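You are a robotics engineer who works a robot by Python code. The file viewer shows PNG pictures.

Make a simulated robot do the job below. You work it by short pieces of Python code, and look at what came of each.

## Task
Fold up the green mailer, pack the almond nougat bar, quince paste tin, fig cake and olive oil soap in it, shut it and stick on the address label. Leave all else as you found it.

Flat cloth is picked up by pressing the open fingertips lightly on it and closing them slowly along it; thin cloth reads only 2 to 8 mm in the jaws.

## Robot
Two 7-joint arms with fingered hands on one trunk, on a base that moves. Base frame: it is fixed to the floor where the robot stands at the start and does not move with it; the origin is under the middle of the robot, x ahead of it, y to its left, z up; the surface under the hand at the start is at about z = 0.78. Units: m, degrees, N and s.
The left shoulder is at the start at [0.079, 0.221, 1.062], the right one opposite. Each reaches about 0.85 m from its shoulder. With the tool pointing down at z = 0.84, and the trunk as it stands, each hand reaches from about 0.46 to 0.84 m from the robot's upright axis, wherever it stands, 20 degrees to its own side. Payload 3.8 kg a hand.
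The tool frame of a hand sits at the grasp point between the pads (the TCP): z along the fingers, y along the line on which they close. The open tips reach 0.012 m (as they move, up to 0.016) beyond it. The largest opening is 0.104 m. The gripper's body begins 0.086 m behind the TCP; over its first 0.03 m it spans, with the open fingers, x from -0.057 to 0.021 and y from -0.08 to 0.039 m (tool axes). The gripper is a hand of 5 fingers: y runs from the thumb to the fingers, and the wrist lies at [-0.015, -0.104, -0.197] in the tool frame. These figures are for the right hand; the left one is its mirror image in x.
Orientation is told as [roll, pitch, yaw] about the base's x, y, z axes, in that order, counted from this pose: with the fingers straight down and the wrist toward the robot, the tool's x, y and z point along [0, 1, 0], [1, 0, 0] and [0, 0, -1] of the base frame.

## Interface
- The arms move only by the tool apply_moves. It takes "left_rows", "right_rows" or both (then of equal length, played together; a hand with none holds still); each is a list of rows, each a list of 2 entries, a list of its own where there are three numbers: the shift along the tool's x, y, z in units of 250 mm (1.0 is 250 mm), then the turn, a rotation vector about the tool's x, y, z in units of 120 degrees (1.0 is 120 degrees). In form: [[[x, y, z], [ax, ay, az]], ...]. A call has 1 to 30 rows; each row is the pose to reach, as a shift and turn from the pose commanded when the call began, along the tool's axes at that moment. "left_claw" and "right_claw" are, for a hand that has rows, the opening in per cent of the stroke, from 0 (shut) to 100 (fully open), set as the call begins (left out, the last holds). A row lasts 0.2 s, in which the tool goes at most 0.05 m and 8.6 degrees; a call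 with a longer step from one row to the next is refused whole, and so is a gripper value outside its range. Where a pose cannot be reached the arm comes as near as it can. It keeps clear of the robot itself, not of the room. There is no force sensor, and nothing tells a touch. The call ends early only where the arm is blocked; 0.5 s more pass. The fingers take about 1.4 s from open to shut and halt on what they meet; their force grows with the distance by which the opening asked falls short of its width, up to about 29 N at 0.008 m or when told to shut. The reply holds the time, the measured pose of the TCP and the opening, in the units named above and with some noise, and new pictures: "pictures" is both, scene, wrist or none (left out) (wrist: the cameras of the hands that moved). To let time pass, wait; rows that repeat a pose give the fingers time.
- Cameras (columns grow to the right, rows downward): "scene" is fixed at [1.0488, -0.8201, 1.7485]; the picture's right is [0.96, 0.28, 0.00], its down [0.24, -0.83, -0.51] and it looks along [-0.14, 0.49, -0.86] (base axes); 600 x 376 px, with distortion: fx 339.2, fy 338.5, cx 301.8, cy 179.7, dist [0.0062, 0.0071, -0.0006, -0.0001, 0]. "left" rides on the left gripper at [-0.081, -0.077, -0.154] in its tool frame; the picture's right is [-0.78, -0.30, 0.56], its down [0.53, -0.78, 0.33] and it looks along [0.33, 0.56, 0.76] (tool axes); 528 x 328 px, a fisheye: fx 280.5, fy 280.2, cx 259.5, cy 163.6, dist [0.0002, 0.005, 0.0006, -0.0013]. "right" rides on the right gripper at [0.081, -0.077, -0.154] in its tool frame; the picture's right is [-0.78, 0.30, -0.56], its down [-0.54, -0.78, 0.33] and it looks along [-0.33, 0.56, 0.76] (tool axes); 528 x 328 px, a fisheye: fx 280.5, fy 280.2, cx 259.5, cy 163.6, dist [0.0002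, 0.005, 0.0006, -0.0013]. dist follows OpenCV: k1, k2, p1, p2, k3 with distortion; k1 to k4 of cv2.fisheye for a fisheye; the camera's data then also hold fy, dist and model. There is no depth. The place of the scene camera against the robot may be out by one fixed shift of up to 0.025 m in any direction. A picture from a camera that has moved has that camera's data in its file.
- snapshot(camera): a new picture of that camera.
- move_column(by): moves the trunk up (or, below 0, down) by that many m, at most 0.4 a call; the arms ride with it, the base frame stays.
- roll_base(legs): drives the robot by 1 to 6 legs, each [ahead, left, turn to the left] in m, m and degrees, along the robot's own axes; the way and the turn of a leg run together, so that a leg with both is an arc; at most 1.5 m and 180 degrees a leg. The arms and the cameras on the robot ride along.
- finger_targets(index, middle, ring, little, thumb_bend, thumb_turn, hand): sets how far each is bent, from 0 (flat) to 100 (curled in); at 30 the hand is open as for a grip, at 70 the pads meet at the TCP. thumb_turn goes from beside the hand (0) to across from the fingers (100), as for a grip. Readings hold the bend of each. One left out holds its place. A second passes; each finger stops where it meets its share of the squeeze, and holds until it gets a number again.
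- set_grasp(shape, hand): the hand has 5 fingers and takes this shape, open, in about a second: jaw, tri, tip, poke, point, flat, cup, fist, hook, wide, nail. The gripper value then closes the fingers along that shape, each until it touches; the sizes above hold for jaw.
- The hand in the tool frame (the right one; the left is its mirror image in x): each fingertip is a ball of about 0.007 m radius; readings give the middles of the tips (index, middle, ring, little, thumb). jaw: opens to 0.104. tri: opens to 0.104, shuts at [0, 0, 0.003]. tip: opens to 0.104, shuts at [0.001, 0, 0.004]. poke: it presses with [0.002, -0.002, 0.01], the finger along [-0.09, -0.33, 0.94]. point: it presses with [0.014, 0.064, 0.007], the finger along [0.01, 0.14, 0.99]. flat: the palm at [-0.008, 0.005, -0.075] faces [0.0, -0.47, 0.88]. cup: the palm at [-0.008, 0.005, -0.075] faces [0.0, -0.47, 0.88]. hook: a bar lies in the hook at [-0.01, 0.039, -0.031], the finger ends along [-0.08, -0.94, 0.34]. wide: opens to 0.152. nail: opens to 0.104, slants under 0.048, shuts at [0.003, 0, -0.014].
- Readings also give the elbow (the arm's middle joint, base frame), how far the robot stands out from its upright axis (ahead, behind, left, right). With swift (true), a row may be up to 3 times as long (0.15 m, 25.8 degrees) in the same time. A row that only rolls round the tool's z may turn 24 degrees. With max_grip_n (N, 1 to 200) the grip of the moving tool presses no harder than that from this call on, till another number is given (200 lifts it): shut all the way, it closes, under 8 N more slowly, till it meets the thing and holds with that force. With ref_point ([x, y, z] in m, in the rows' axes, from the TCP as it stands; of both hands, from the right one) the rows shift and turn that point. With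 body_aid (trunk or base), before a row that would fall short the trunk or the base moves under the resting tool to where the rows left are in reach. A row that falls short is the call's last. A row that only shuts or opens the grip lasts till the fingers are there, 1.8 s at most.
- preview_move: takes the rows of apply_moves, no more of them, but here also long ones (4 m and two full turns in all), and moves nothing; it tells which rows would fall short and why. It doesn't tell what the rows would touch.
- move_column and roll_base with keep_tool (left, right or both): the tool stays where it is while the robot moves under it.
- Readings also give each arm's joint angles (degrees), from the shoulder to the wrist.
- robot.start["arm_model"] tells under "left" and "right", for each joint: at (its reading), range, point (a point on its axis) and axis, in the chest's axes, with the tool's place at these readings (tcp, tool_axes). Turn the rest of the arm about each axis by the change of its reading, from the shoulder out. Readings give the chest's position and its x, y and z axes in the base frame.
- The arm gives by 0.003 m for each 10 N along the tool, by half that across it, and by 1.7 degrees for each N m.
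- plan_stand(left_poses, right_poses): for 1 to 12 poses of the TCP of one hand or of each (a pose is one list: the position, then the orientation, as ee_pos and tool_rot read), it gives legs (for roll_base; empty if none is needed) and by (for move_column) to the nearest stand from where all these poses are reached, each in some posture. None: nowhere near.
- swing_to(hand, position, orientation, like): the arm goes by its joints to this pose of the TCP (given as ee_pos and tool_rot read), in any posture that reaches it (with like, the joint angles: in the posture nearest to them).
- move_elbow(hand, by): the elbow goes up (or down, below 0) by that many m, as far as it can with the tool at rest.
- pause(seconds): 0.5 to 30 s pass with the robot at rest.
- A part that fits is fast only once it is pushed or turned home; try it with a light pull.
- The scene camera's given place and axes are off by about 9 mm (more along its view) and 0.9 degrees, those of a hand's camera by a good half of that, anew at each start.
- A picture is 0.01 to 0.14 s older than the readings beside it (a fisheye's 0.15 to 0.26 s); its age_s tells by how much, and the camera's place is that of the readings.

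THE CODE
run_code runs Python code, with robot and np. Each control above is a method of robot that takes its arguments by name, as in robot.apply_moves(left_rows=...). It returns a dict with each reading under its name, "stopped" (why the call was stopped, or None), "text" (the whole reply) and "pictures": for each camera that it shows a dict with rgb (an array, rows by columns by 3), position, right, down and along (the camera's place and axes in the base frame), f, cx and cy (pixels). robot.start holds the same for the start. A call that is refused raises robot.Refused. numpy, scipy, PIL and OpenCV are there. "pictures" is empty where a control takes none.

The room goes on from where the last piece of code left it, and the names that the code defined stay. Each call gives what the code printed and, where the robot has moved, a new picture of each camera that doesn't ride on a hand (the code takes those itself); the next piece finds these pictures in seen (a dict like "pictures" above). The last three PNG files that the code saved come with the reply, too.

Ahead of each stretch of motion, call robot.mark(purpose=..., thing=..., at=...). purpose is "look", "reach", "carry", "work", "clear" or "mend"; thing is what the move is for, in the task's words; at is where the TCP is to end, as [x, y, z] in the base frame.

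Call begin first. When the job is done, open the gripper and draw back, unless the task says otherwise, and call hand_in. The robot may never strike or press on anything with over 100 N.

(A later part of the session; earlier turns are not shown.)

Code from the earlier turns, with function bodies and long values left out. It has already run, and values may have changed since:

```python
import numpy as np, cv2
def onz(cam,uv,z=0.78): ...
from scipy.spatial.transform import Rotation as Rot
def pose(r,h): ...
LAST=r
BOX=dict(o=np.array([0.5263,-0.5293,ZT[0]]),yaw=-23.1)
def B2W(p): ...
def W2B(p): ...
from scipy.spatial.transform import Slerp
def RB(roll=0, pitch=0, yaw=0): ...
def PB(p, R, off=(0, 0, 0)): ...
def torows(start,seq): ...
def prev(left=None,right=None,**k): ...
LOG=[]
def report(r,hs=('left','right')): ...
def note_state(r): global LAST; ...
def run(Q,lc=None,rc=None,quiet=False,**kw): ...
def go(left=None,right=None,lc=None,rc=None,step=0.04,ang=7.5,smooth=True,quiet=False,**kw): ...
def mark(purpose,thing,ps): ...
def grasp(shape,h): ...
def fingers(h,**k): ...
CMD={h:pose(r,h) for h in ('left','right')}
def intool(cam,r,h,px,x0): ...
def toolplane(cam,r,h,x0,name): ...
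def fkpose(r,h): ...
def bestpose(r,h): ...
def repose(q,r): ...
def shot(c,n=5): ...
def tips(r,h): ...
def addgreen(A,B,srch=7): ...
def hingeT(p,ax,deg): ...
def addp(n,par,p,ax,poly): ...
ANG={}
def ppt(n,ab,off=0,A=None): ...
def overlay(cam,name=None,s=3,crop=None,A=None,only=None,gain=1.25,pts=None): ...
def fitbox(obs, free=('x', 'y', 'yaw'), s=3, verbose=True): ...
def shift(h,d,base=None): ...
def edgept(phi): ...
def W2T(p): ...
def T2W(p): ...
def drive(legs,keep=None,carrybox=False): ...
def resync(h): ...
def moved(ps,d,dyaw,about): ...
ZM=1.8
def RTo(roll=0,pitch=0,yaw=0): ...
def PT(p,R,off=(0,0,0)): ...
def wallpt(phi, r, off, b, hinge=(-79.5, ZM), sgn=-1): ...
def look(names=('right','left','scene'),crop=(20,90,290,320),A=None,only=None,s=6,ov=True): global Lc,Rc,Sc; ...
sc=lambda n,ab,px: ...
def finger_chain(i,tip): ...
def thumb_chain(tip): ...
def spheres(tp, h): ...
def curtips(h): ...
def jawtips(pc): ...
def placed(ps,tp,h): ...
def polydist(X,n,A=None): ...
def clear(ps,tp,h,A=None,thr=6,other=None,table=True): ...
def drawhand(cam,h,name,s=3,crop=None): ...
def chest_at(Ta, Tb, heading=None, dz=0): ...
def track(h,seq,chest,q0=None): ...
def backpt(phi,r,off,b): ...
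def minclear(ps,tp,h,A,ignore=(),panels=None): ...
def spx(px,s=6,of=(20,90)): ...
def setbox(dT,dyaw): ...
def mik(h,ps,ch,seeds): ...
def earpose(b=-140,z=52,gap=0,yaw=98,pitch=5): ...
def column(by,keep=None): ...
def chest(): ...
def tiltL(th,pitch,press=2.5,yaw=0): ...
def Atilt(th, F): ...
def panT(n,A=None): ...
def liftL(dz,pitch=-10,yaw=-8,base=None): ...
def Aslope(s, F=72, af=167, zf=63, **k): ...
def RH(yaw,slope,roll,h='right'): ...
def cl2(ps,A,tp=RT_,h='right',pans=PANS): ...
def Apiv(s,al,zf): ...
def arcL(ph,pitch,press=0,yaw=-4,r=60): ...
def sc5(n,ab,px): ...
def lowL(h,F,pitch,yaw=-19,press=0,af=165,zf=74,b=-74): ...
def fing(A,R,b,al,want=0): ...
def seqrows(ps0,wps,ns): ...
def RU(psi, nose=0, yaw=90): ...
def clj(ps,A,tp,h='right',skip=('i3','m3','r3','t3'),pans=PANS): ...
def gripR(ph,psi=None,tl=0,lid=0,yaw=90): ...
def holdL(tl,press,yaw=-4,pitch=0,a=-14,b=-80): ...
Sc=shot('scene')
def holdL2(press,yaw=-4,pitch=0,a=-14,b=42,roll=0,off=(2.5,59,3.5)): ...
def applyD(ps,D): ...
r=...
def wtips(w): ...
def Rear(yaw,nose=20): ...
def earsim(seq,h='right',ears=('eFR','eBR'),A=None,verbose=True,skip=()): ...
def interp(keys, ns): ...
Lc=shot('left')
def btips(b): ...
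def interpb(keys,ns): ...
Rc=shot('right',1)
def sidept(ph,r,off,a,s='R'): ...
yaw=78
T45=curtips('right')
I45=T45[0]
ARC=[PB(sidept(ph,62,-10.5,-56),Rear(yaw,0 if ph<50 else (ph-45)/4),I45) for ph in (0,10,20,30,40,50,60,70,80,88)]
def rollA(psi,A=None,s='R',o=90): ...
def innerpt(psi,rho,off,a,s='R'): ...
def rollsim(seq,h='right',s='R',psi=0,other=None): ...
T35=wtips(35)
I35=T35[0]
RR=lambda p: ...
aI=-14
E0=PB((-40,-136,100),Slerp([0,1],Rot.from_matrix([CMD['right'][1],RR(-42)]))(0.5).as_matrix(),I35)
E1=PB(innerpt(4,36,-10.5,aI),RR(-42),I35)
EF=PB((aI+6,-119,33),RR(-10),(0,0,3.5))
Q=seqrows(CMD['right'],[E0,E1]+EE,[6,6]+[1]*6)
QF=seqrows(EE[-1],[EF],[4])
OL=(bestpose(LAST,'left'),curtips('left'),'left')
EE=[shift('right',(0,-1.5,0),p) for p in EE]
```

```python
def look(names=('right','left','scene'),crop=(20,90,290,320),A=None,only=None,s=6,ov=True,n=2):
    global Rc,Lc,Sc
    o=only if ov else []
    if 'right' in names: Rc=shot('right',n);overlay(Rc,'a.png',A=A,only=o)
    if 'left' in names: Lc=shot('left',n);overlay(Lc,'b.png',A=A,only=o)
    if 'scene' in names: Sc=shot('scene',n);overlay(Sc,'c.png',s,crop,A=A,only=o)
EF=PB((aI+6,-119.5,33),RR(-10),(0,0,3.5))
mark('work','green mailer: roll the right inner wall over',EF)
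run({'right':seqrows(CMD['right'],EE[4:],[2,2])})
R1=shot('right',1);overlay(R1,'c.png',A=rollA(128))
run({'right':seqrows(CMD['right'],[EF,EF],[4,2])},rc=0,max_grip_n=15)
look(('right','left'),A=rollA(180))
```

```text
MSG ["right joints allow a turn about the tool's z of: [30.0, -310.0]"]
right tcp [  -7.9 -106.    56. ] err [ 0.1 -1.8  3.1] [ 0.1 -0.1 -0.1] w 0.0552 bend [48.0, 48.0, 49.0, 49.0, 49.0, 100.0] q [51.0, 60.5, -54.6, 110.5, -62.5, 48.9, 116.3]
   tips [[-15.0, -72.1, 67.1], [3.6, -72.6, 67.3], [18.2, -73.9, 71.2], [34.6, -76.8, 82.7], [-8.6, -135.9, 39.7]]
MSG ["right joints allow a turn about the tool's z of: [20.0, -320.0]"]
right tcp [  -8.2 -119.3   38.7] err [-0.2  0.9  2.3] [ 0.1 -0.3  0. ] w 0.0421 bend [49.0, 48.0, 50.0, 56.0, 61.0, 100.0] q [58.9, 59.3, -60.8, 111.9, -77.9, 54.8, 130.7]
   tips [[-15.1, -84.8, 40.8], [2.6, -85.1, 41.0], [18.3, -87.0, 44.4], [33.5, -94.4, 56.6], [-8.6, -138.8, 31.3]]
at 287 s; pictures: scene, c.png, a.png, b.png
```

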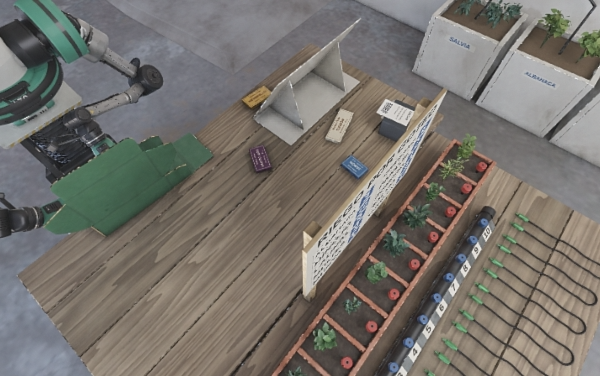

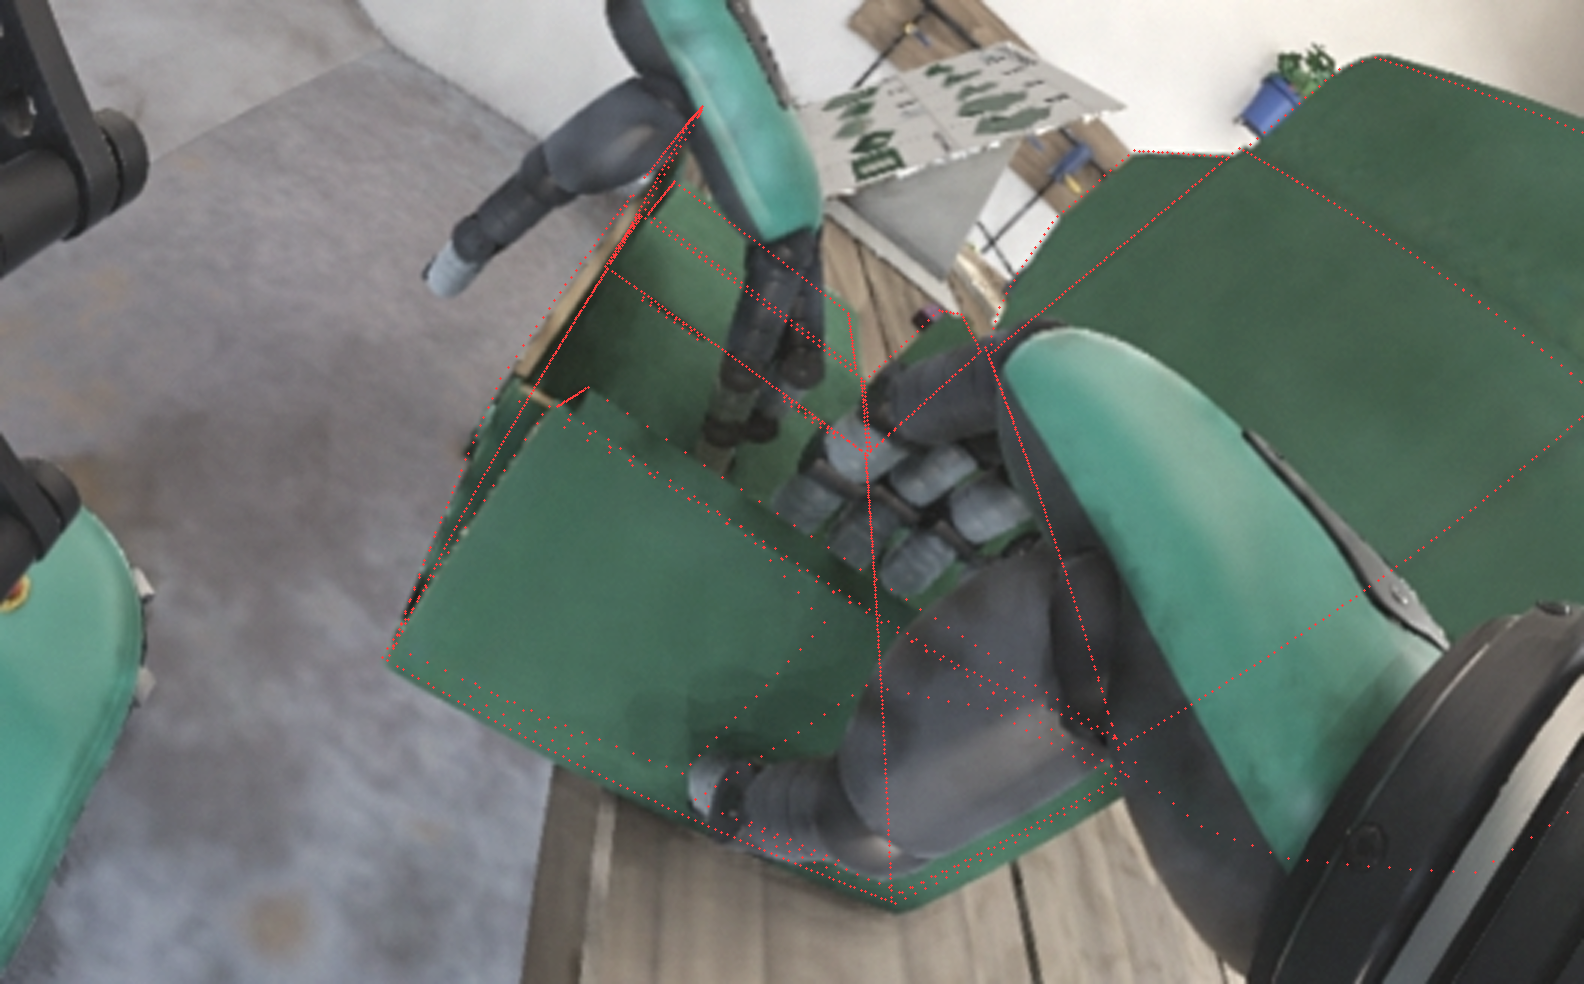

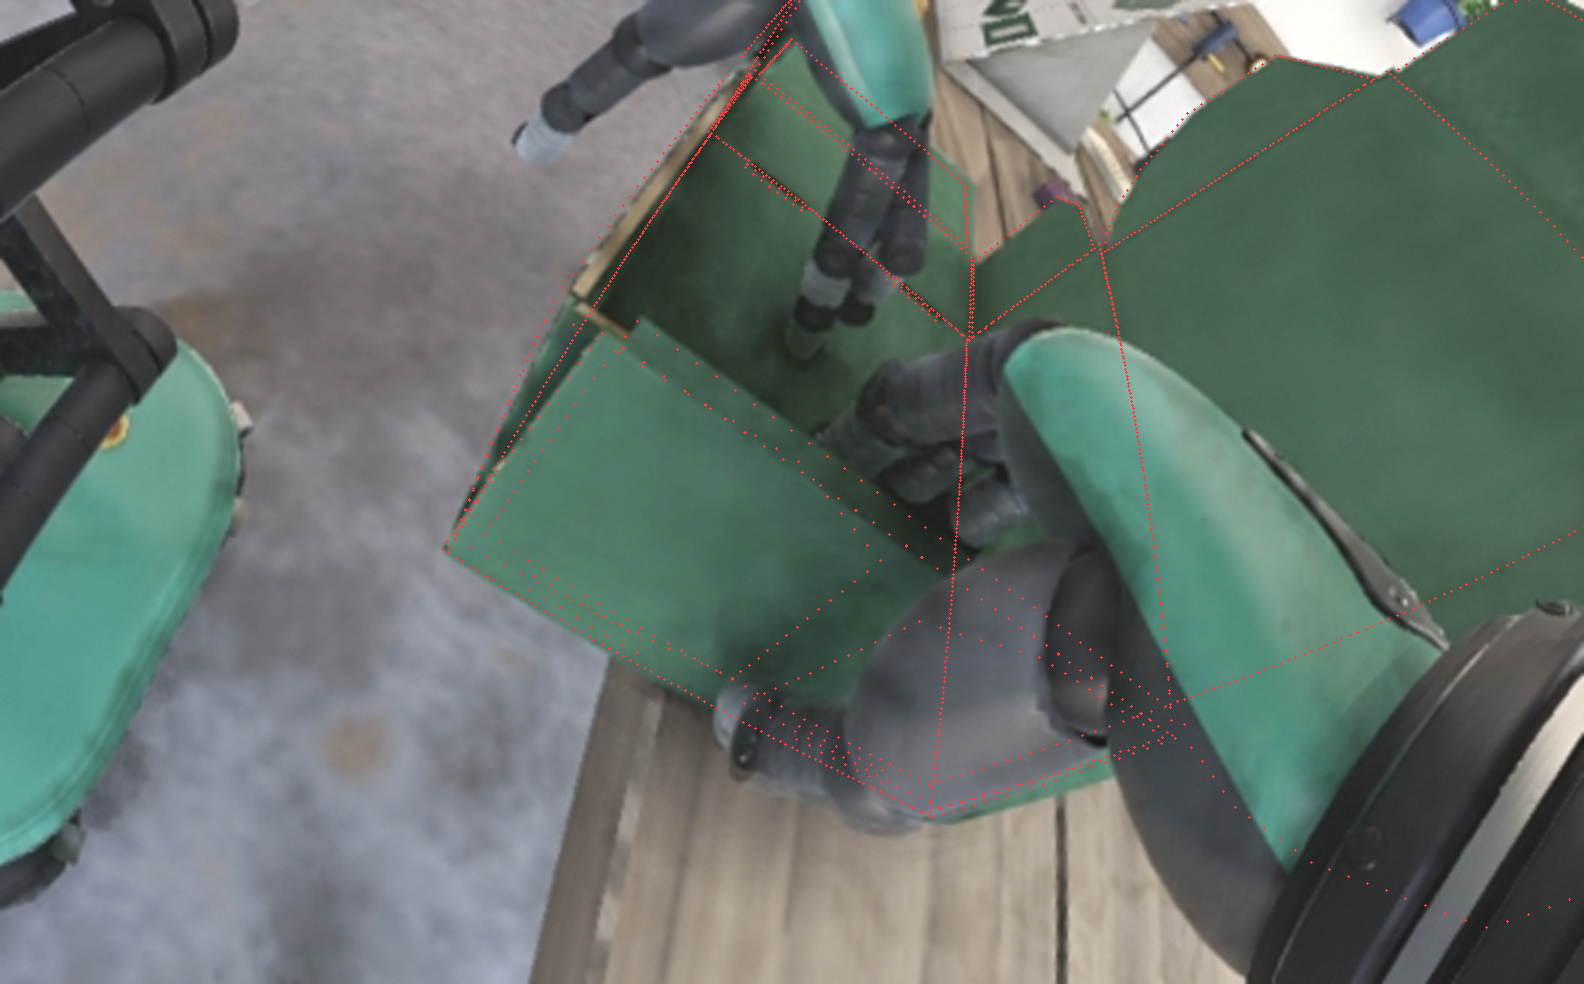

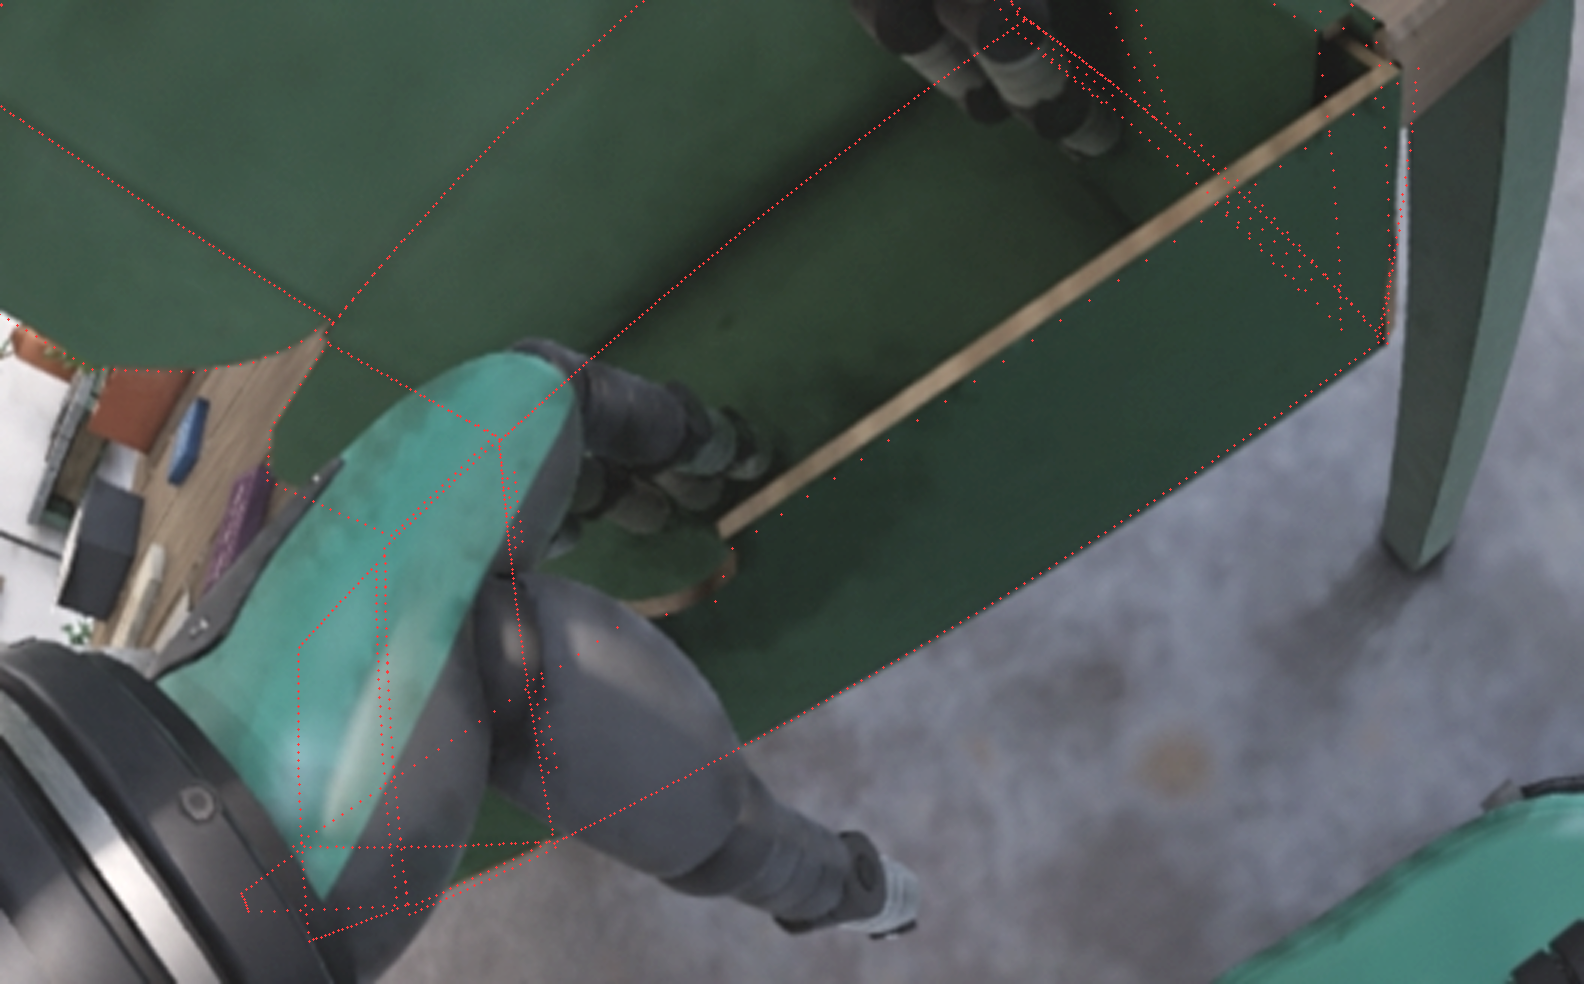

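```python
r=robot.snapshot(camera='right');print(r['text']);note_state(r);report(r,['right'])
```

```text
taken
Traceback (most recent call last):
  File "code146", line 1, in <module>
    r=robot.snapshot(camera='right');print(r['text']);note_state(r);report(r,['right'])
                                                                    ~~~~~~^^^^^^^^^^^^^
  File "code15", line 39, in report
    p,R=pose(r,h);e=(p-CMD[h][0])@Rb()*1000;er=Rot.from_matrix(R@CMD[h][1].T).as_rotvec(degrees=True)@Rb()
        ~~~~^^^^^
  File "code6", line 2, in pose
    def pose(r,h): return np.array(r[h+'_ee_pos']),rpy2R(r[h+'_tool_rot'])
                                   ~^^^^^^^^^^^^^
KeyError: 'right_ee_pos'
at 289 s; pictures: none, as the robot has not moved
```

```python
if 'right_ee_pos' not in LOG[-1]:LOG.pop()
LAST=LOG[-1];print(LAST['time_s'])
run({'right':[CMD['right']]},rc=0,max_grip_n=200)
look(('right','left'),A=rollA(180))
```

```text
284.5
MSG ["right joints allow a turn about the tool's z of: [20.0, -320.0]"]
right tcp [  -7.6 -124.2   35.9] err [ 0.4 -4.1 -0.5] [-0.2 -0.1 -0.1] w 0.0229 bend [59.0, 59.0, 59.0, 58.0, 67.0, 100.0] q [58.8, 59.5, -60.9, 111.7, -77.9, 55.1, 130.4]
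   tips [[-13.2, -102.1, 37.0], [3.1, -101.5, 38.1], [20.7, -101.6, 40.7], [33.7, -100.6, 52.5], [-7.6, -129.0, 34.5]]
at 295 s; pictures: scene, a.png, b.png
```

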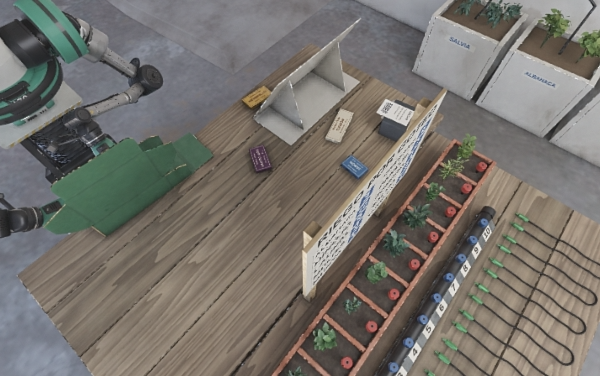

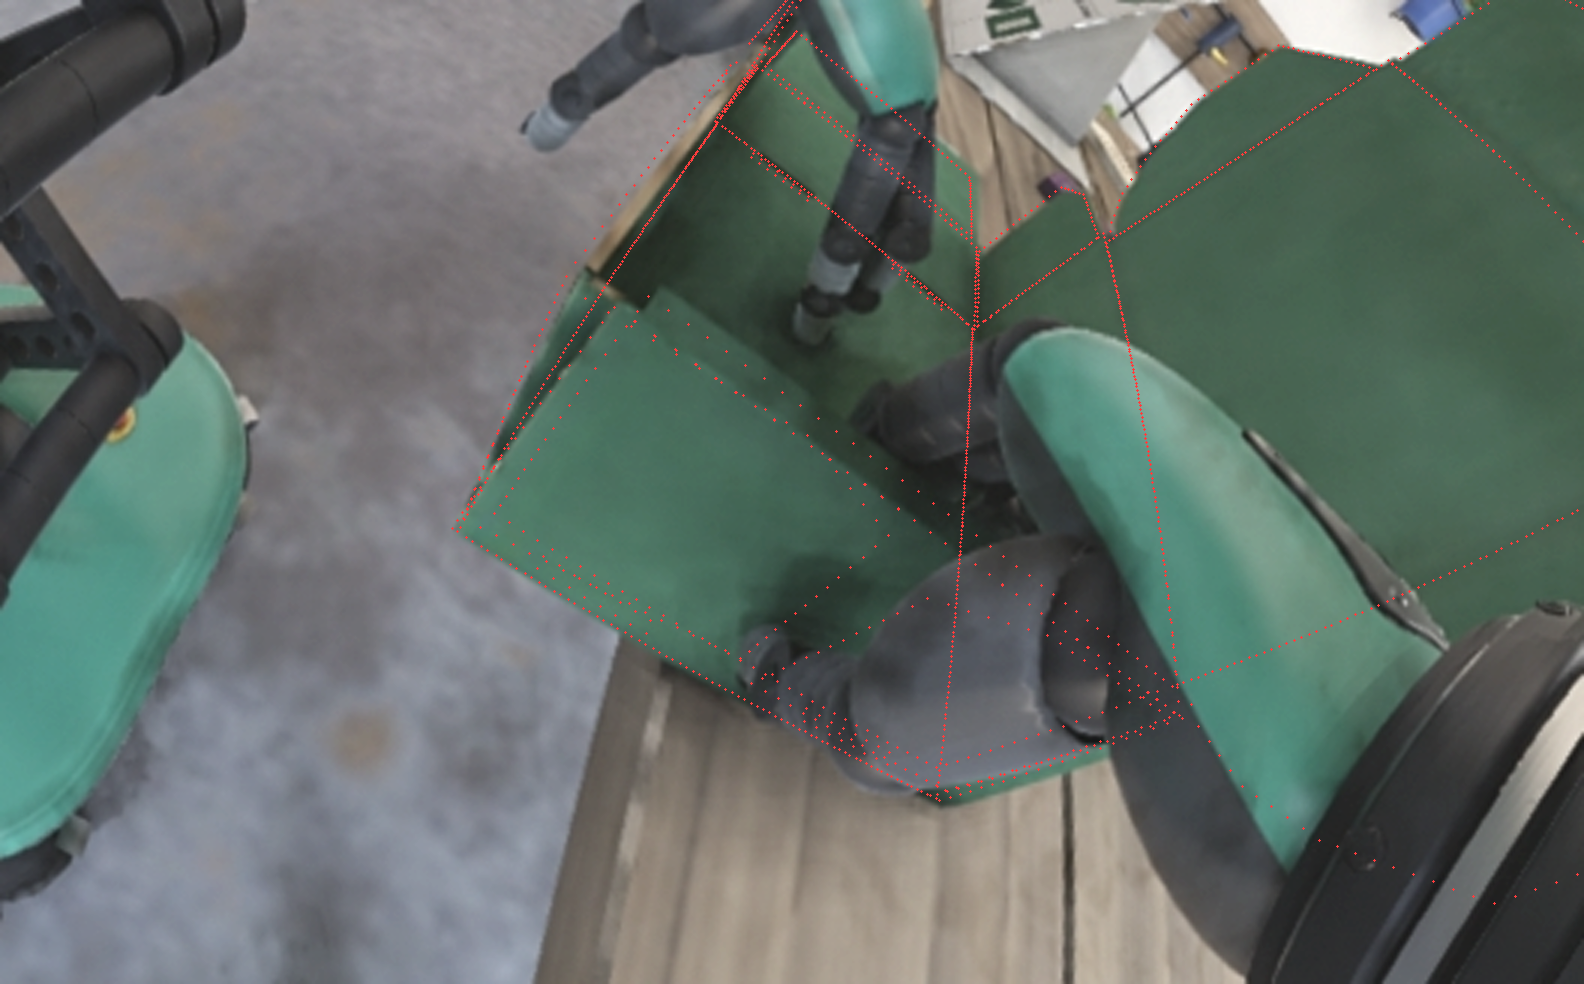

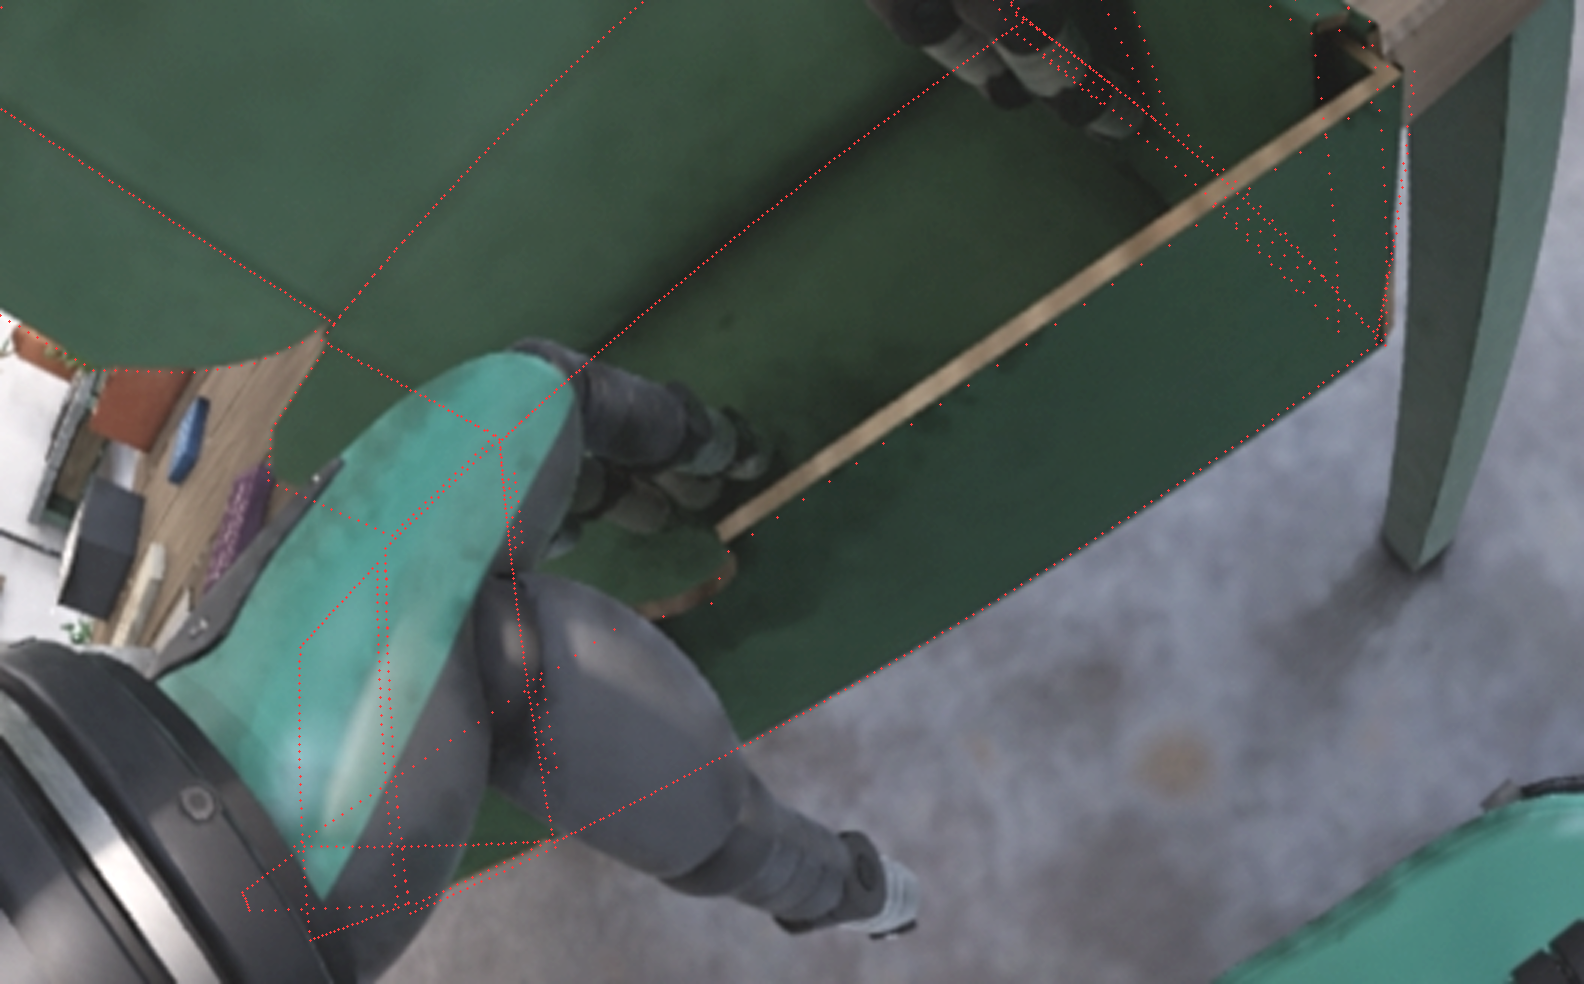

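```python
Lc=shot('left',3)
overlay(Lc,'a.png',10,(320,0,480,125),A=rollA(180),only=[],gain=2.6)
overlay(Lc,'b.png',10,(320,0,480,125),A=rollA(180),only=['iR','slot0R','slot1R'],gain=2.6)
for px in ((1100,150),(1165,200)):print((W2B(onz(Lc,(np.array(px)+.5)/3-.5,0.7785+0.004))*1000).round(1))
```

```text
[[   8.5 -104.1    4. ]]
[[ -18.  -106.6    4. ]]
at 298 s; pictures: a.png, b.png
```

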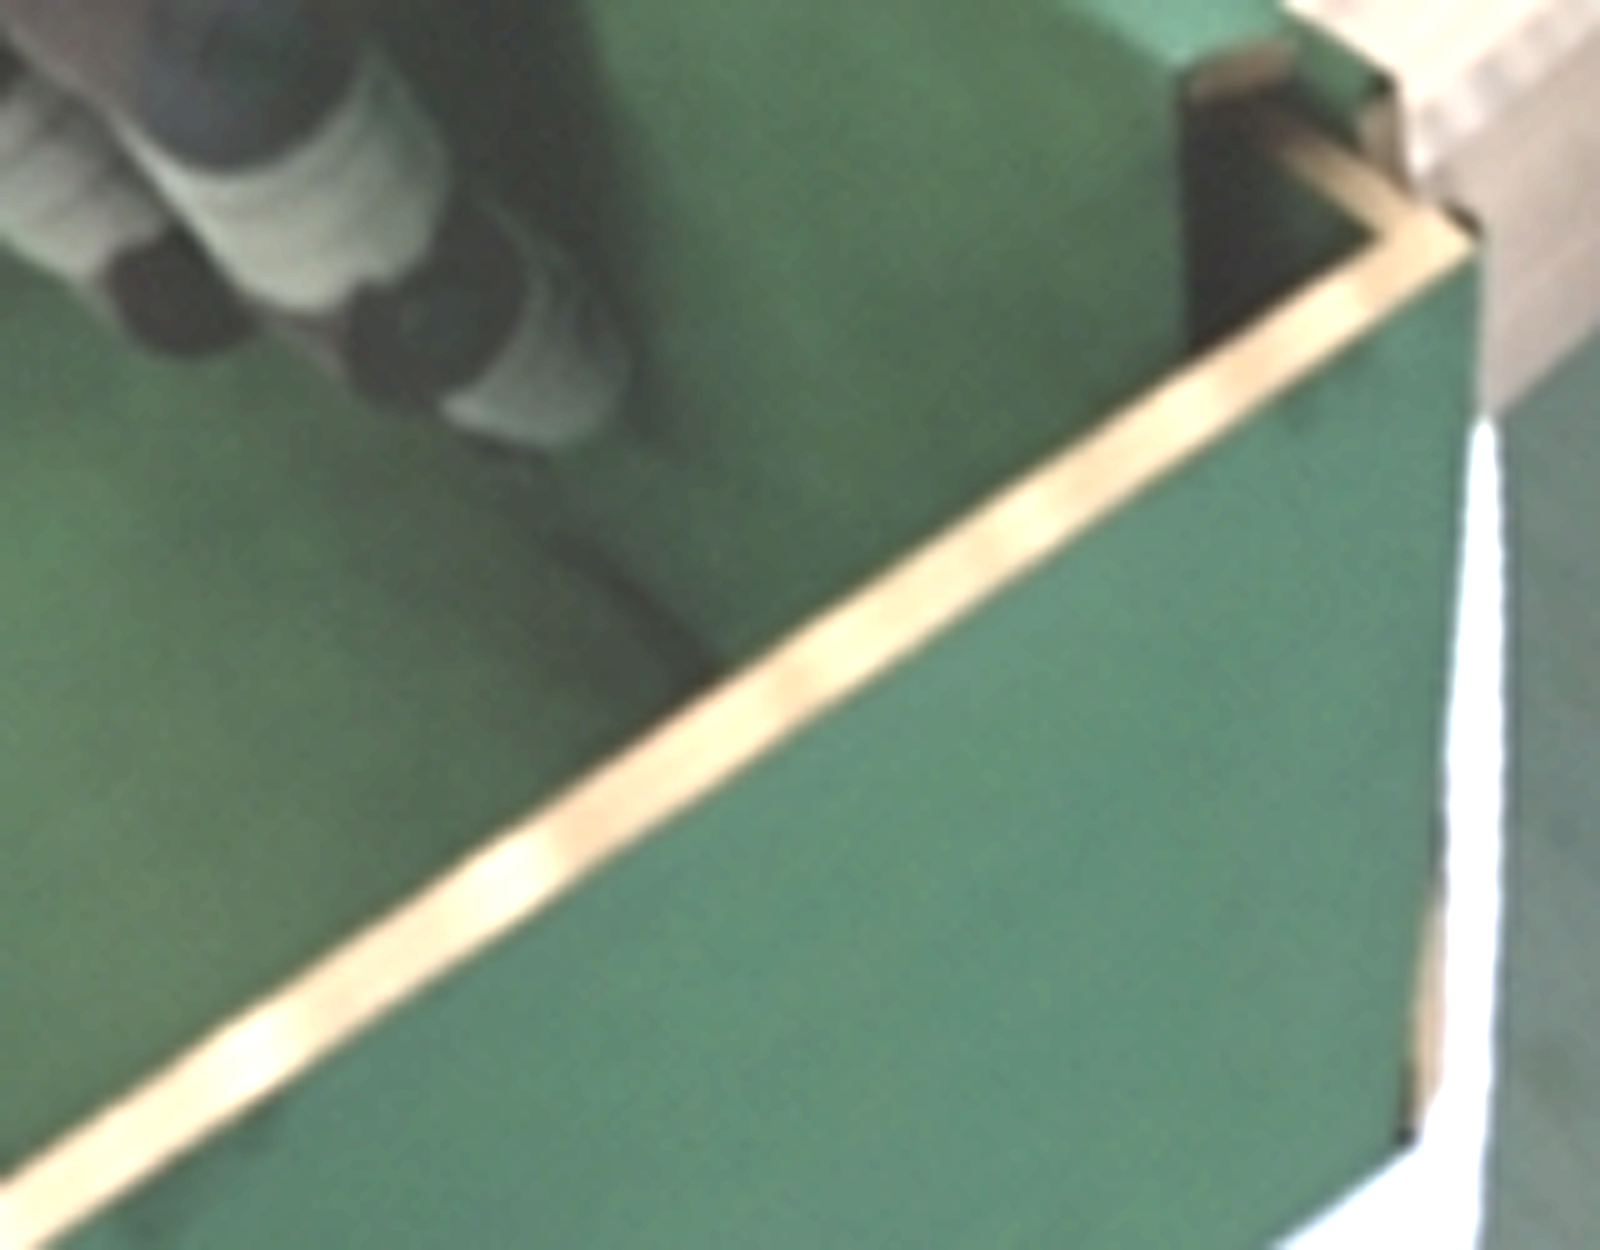

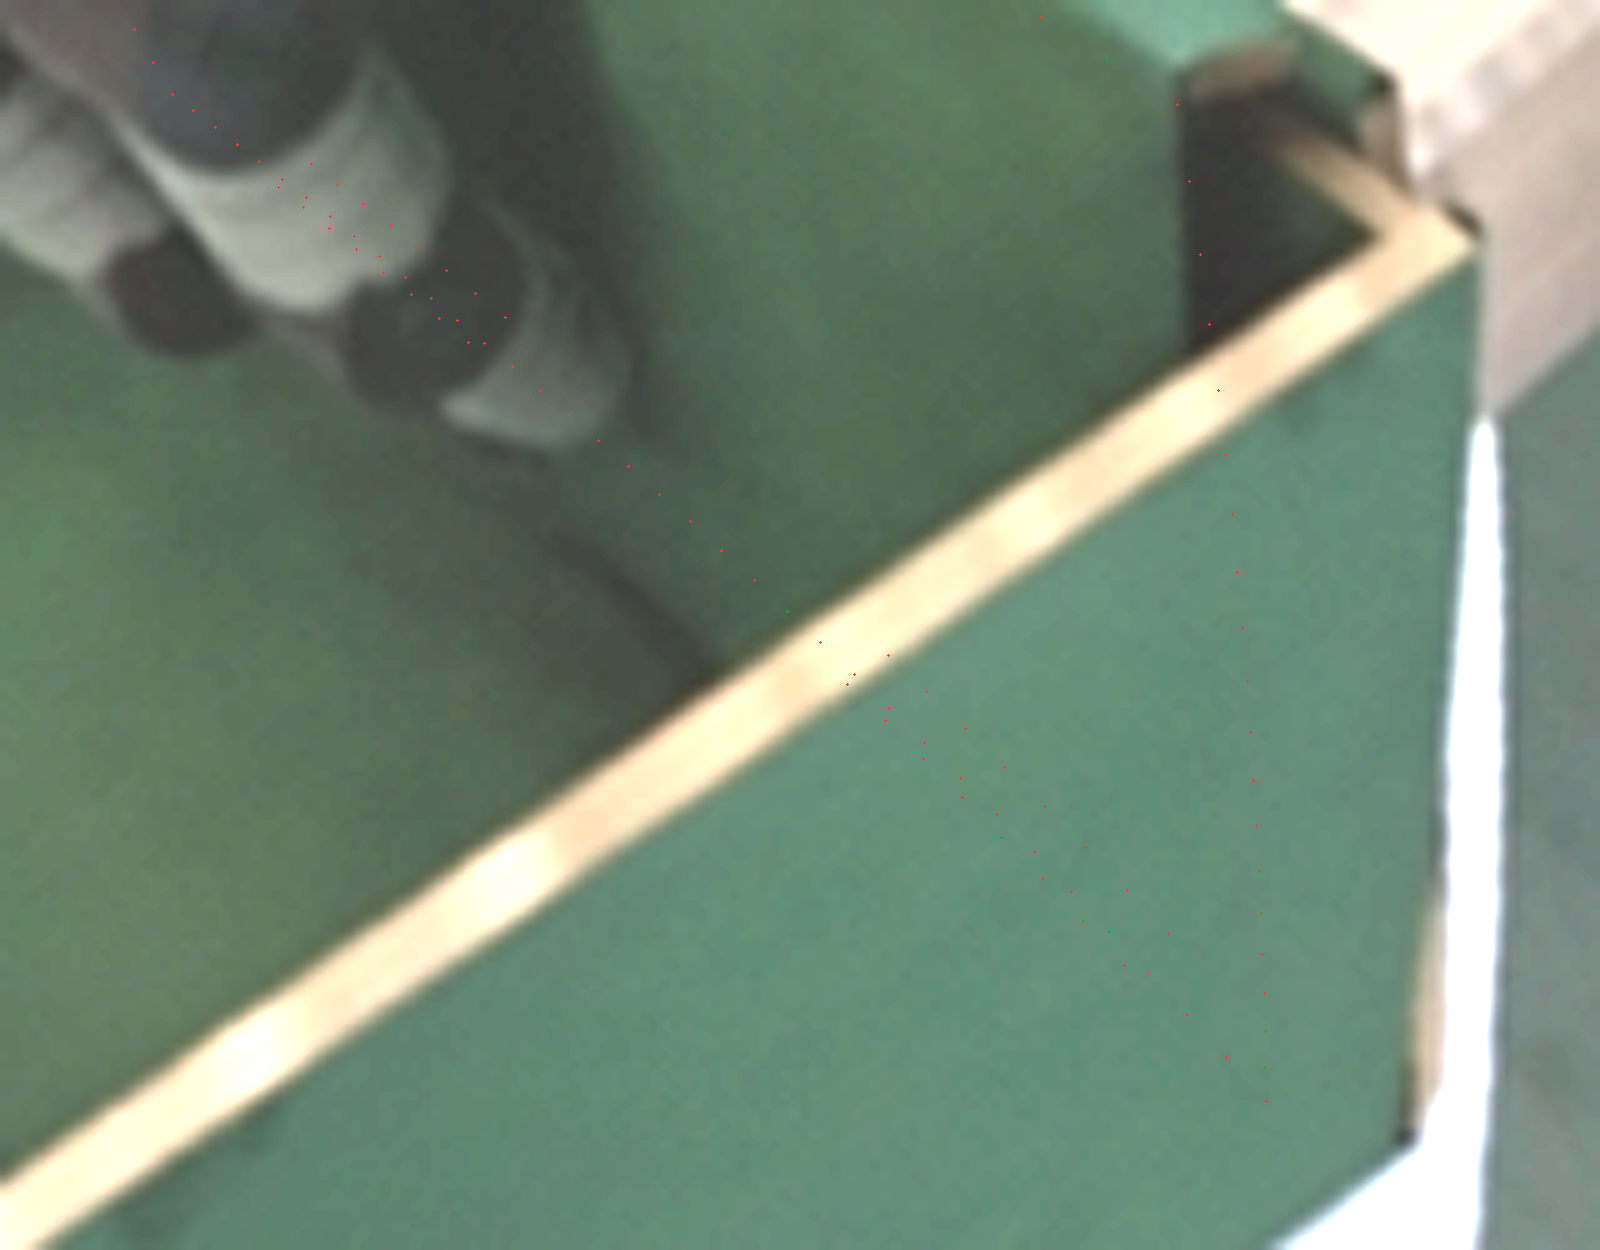

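```python
P=shift('right',(0,-7,0))
mark('work','green mailer: press the right inner wall home',P)
run({'right':seqrows(CMD['right'],[P],[3])})
report(LAST,['left'])
Lc=shot('left',2);overlay(Lc,'b.png',10,(320,0,480,125),A=rollA(180),only=['iR','slot0R','slot1R'],gain=2.6)
Rc=shot('right',1);overlay(Rc,'a.png',A=rollA(180));
```

```text
MSG ["right joints allow a turn about the tool's z of: [20.0, -320.0]"]
right tcp [  -7.7 -127.9   35.9] err [ 0.3 -0.8 -0.5] [-0.2 -0.1  0. ] w 0.0141 bend [63.0, 62.0, 62.0, 61.0, 72.0, 100.0] q [58.4, 60.4, -60.6, 111.9, -77.2, 55.0, 129.5]
   tips [[-14.2, -109.5, 36.1], [2.4, -108.2, 36.6], [19.5, -110.0, 41.4], [34.6, -108.8, 51.1], [-8.2, -127.9, 34.5]]
left tcp [-68.7  25.1  12. ] err [1.1 2.7 5.9] [ 0.3 -2.4  0.9] w 0.0964 bend [31.0, 30.0, 30.0, 31.0, 35.0, 97.0] q [26.9, 30.4, -51.6, 135.9, 0.1, -96.6, 54.5]
   tips [[-12.2, 18.8, 12.7], [-9.3, 35.9, 11.9], [-9.1, 52.0, 16.0], [-13.8, 68.5, 33.8], [-127.8, 24.5, 9.8]]
at 301 s; pictures: scene, b.png, a.png
```

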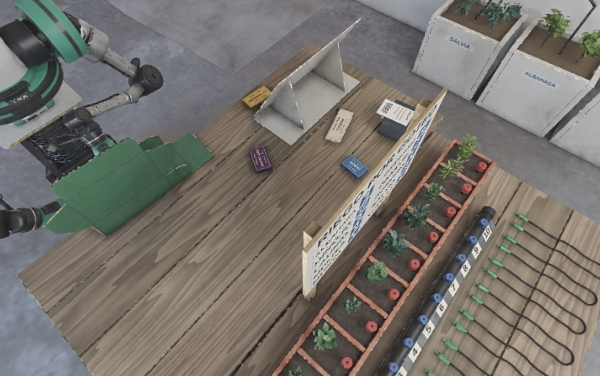

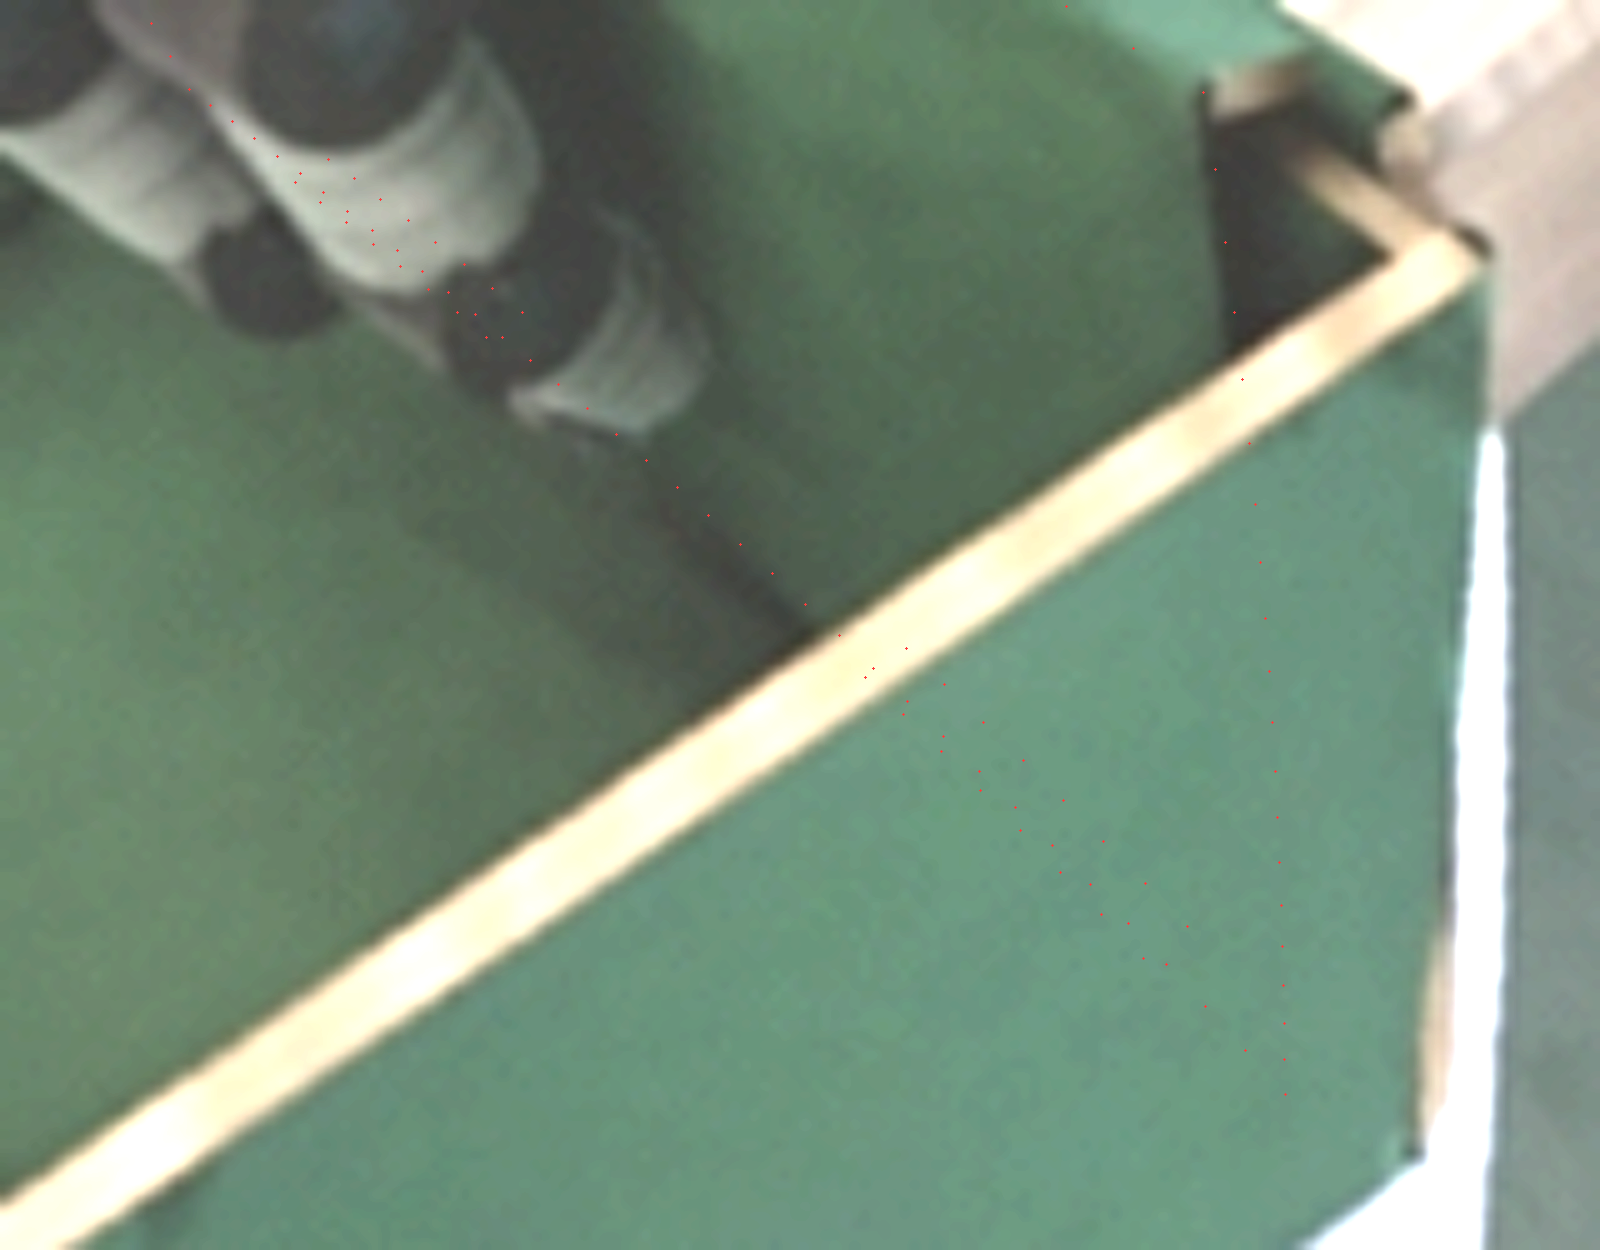

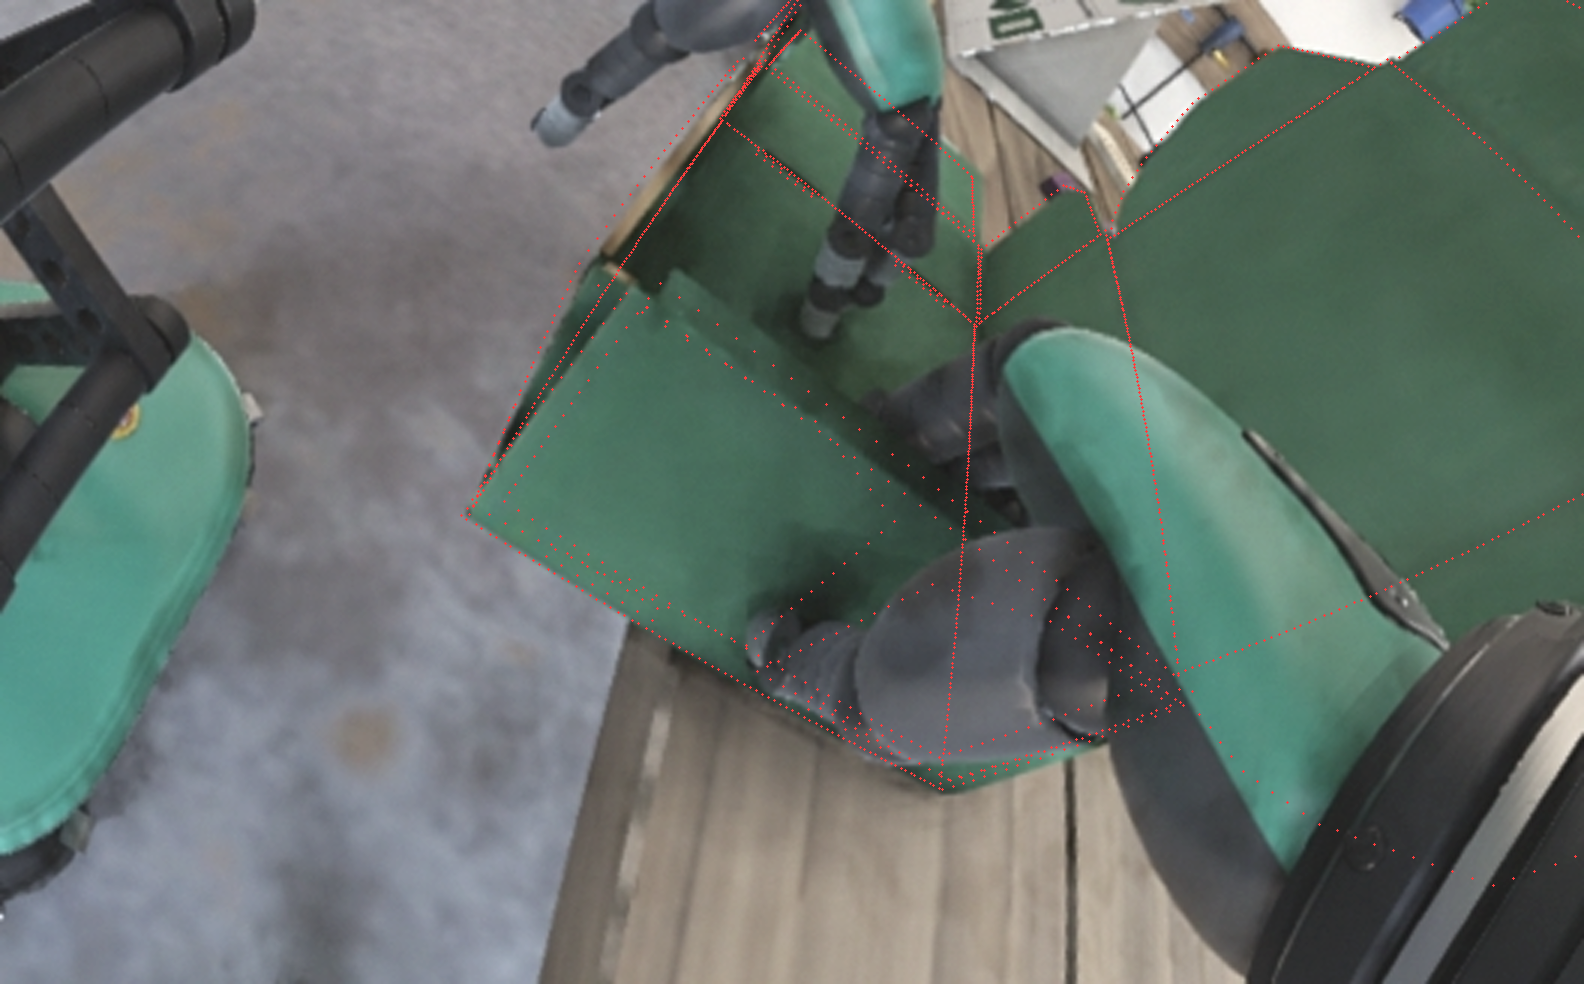

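```python
ANG.update(rollA(180));ANG['F']=84
print([k for k in LAST if 'elbow' in k or 'stands' in k])
for r in LOG[-22:]:
    p,R=pose(r,'right');w=p+R@np.array([-.015,-.104,-.197]);e=np.array(r['right_elbow'])
    print(round(r['time_s']),'wrist',(W2B(w)*1000).round(),'elbow',(W2B(e)*1000).round())
print(W2T(BOX['o']),BOX['yaw'],LAST['robot x, y, heading'],chest())
```

```text
['left_elbow', 'right_elbow', 'stands out']
225 wrist [  -5. -337.  115.] elbow [-320. -424.   87.]
228 wrist [-149. -361.  106.] elbow [-442. -495.  155.]
229 wrist [ -74. -354.  105.] elbow [-373. -484.  132.]
232 wrist [ -85. -343.  114.] elbow [-379. -492.  133.]
233 wrist [ -74. -350.  104.] elbow [-377. -483.  126.]
236 wrist [ -75. -351.  104.] elbow [-378. -484.  127.]
237 wrist [ -99. -349.  102.] elbow [-393. -491.  132.]
239 wrist [ -98. -350.  102.] elbow [-393. -491.  132.]
241 wrist [ -99. -317.  104.] elbow [-378. -488.  134.]
243 wrist [-108. -291.  105.] elbow [-381. -475.  118.]
244 wrist [-106. -335.  104.] elbow [-383. -498.  146.]
245 wrist [-107. -283.  103.] elbow [-376. -474.  120.]
246 wrist [-102. -345.  103.] elbow [-380. -508.  156.]
249 wrist [ -48. -329.  105.] elbow [-340. -479.  125.]
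252 wrist [-160. -318.  114.] elbow [-447. -473.  130.]
255 wrist [-240. -349.  -46.] elbow [-420. -515.  176.]
257 wrist [-243. -301.   81.] elbow [-478. -504.  189.]
271 wrist [   5. -283.  226.] elbow [-235. -510.  226.]
281 wrist [   7. -281.  193.] elbow [-235. -501.  215.]
284 wrist [   6. -256.  214.] elbow [-220. -495.  225.]
292 wrist [   7. -260.  212.] elbow [-219. -498.  226.]
299 wrist [   7. -264.  212.] elbow [-223. -500.  227.]
[-183.13306938  -26.02420375    0.        ] -27.65242721162107 [-0.0803, -0.3191, -23.0] (array([-0.0582, -0.3296,  1.1145]), array([[ 0.9031,  0.3942,  0.1706],
       [-0.3873,  0.919 , -0.0734],
       [-0.1857,  0.0002,  0.9826]]))
at 301 s; pictures: none, as the robot has not moved
```

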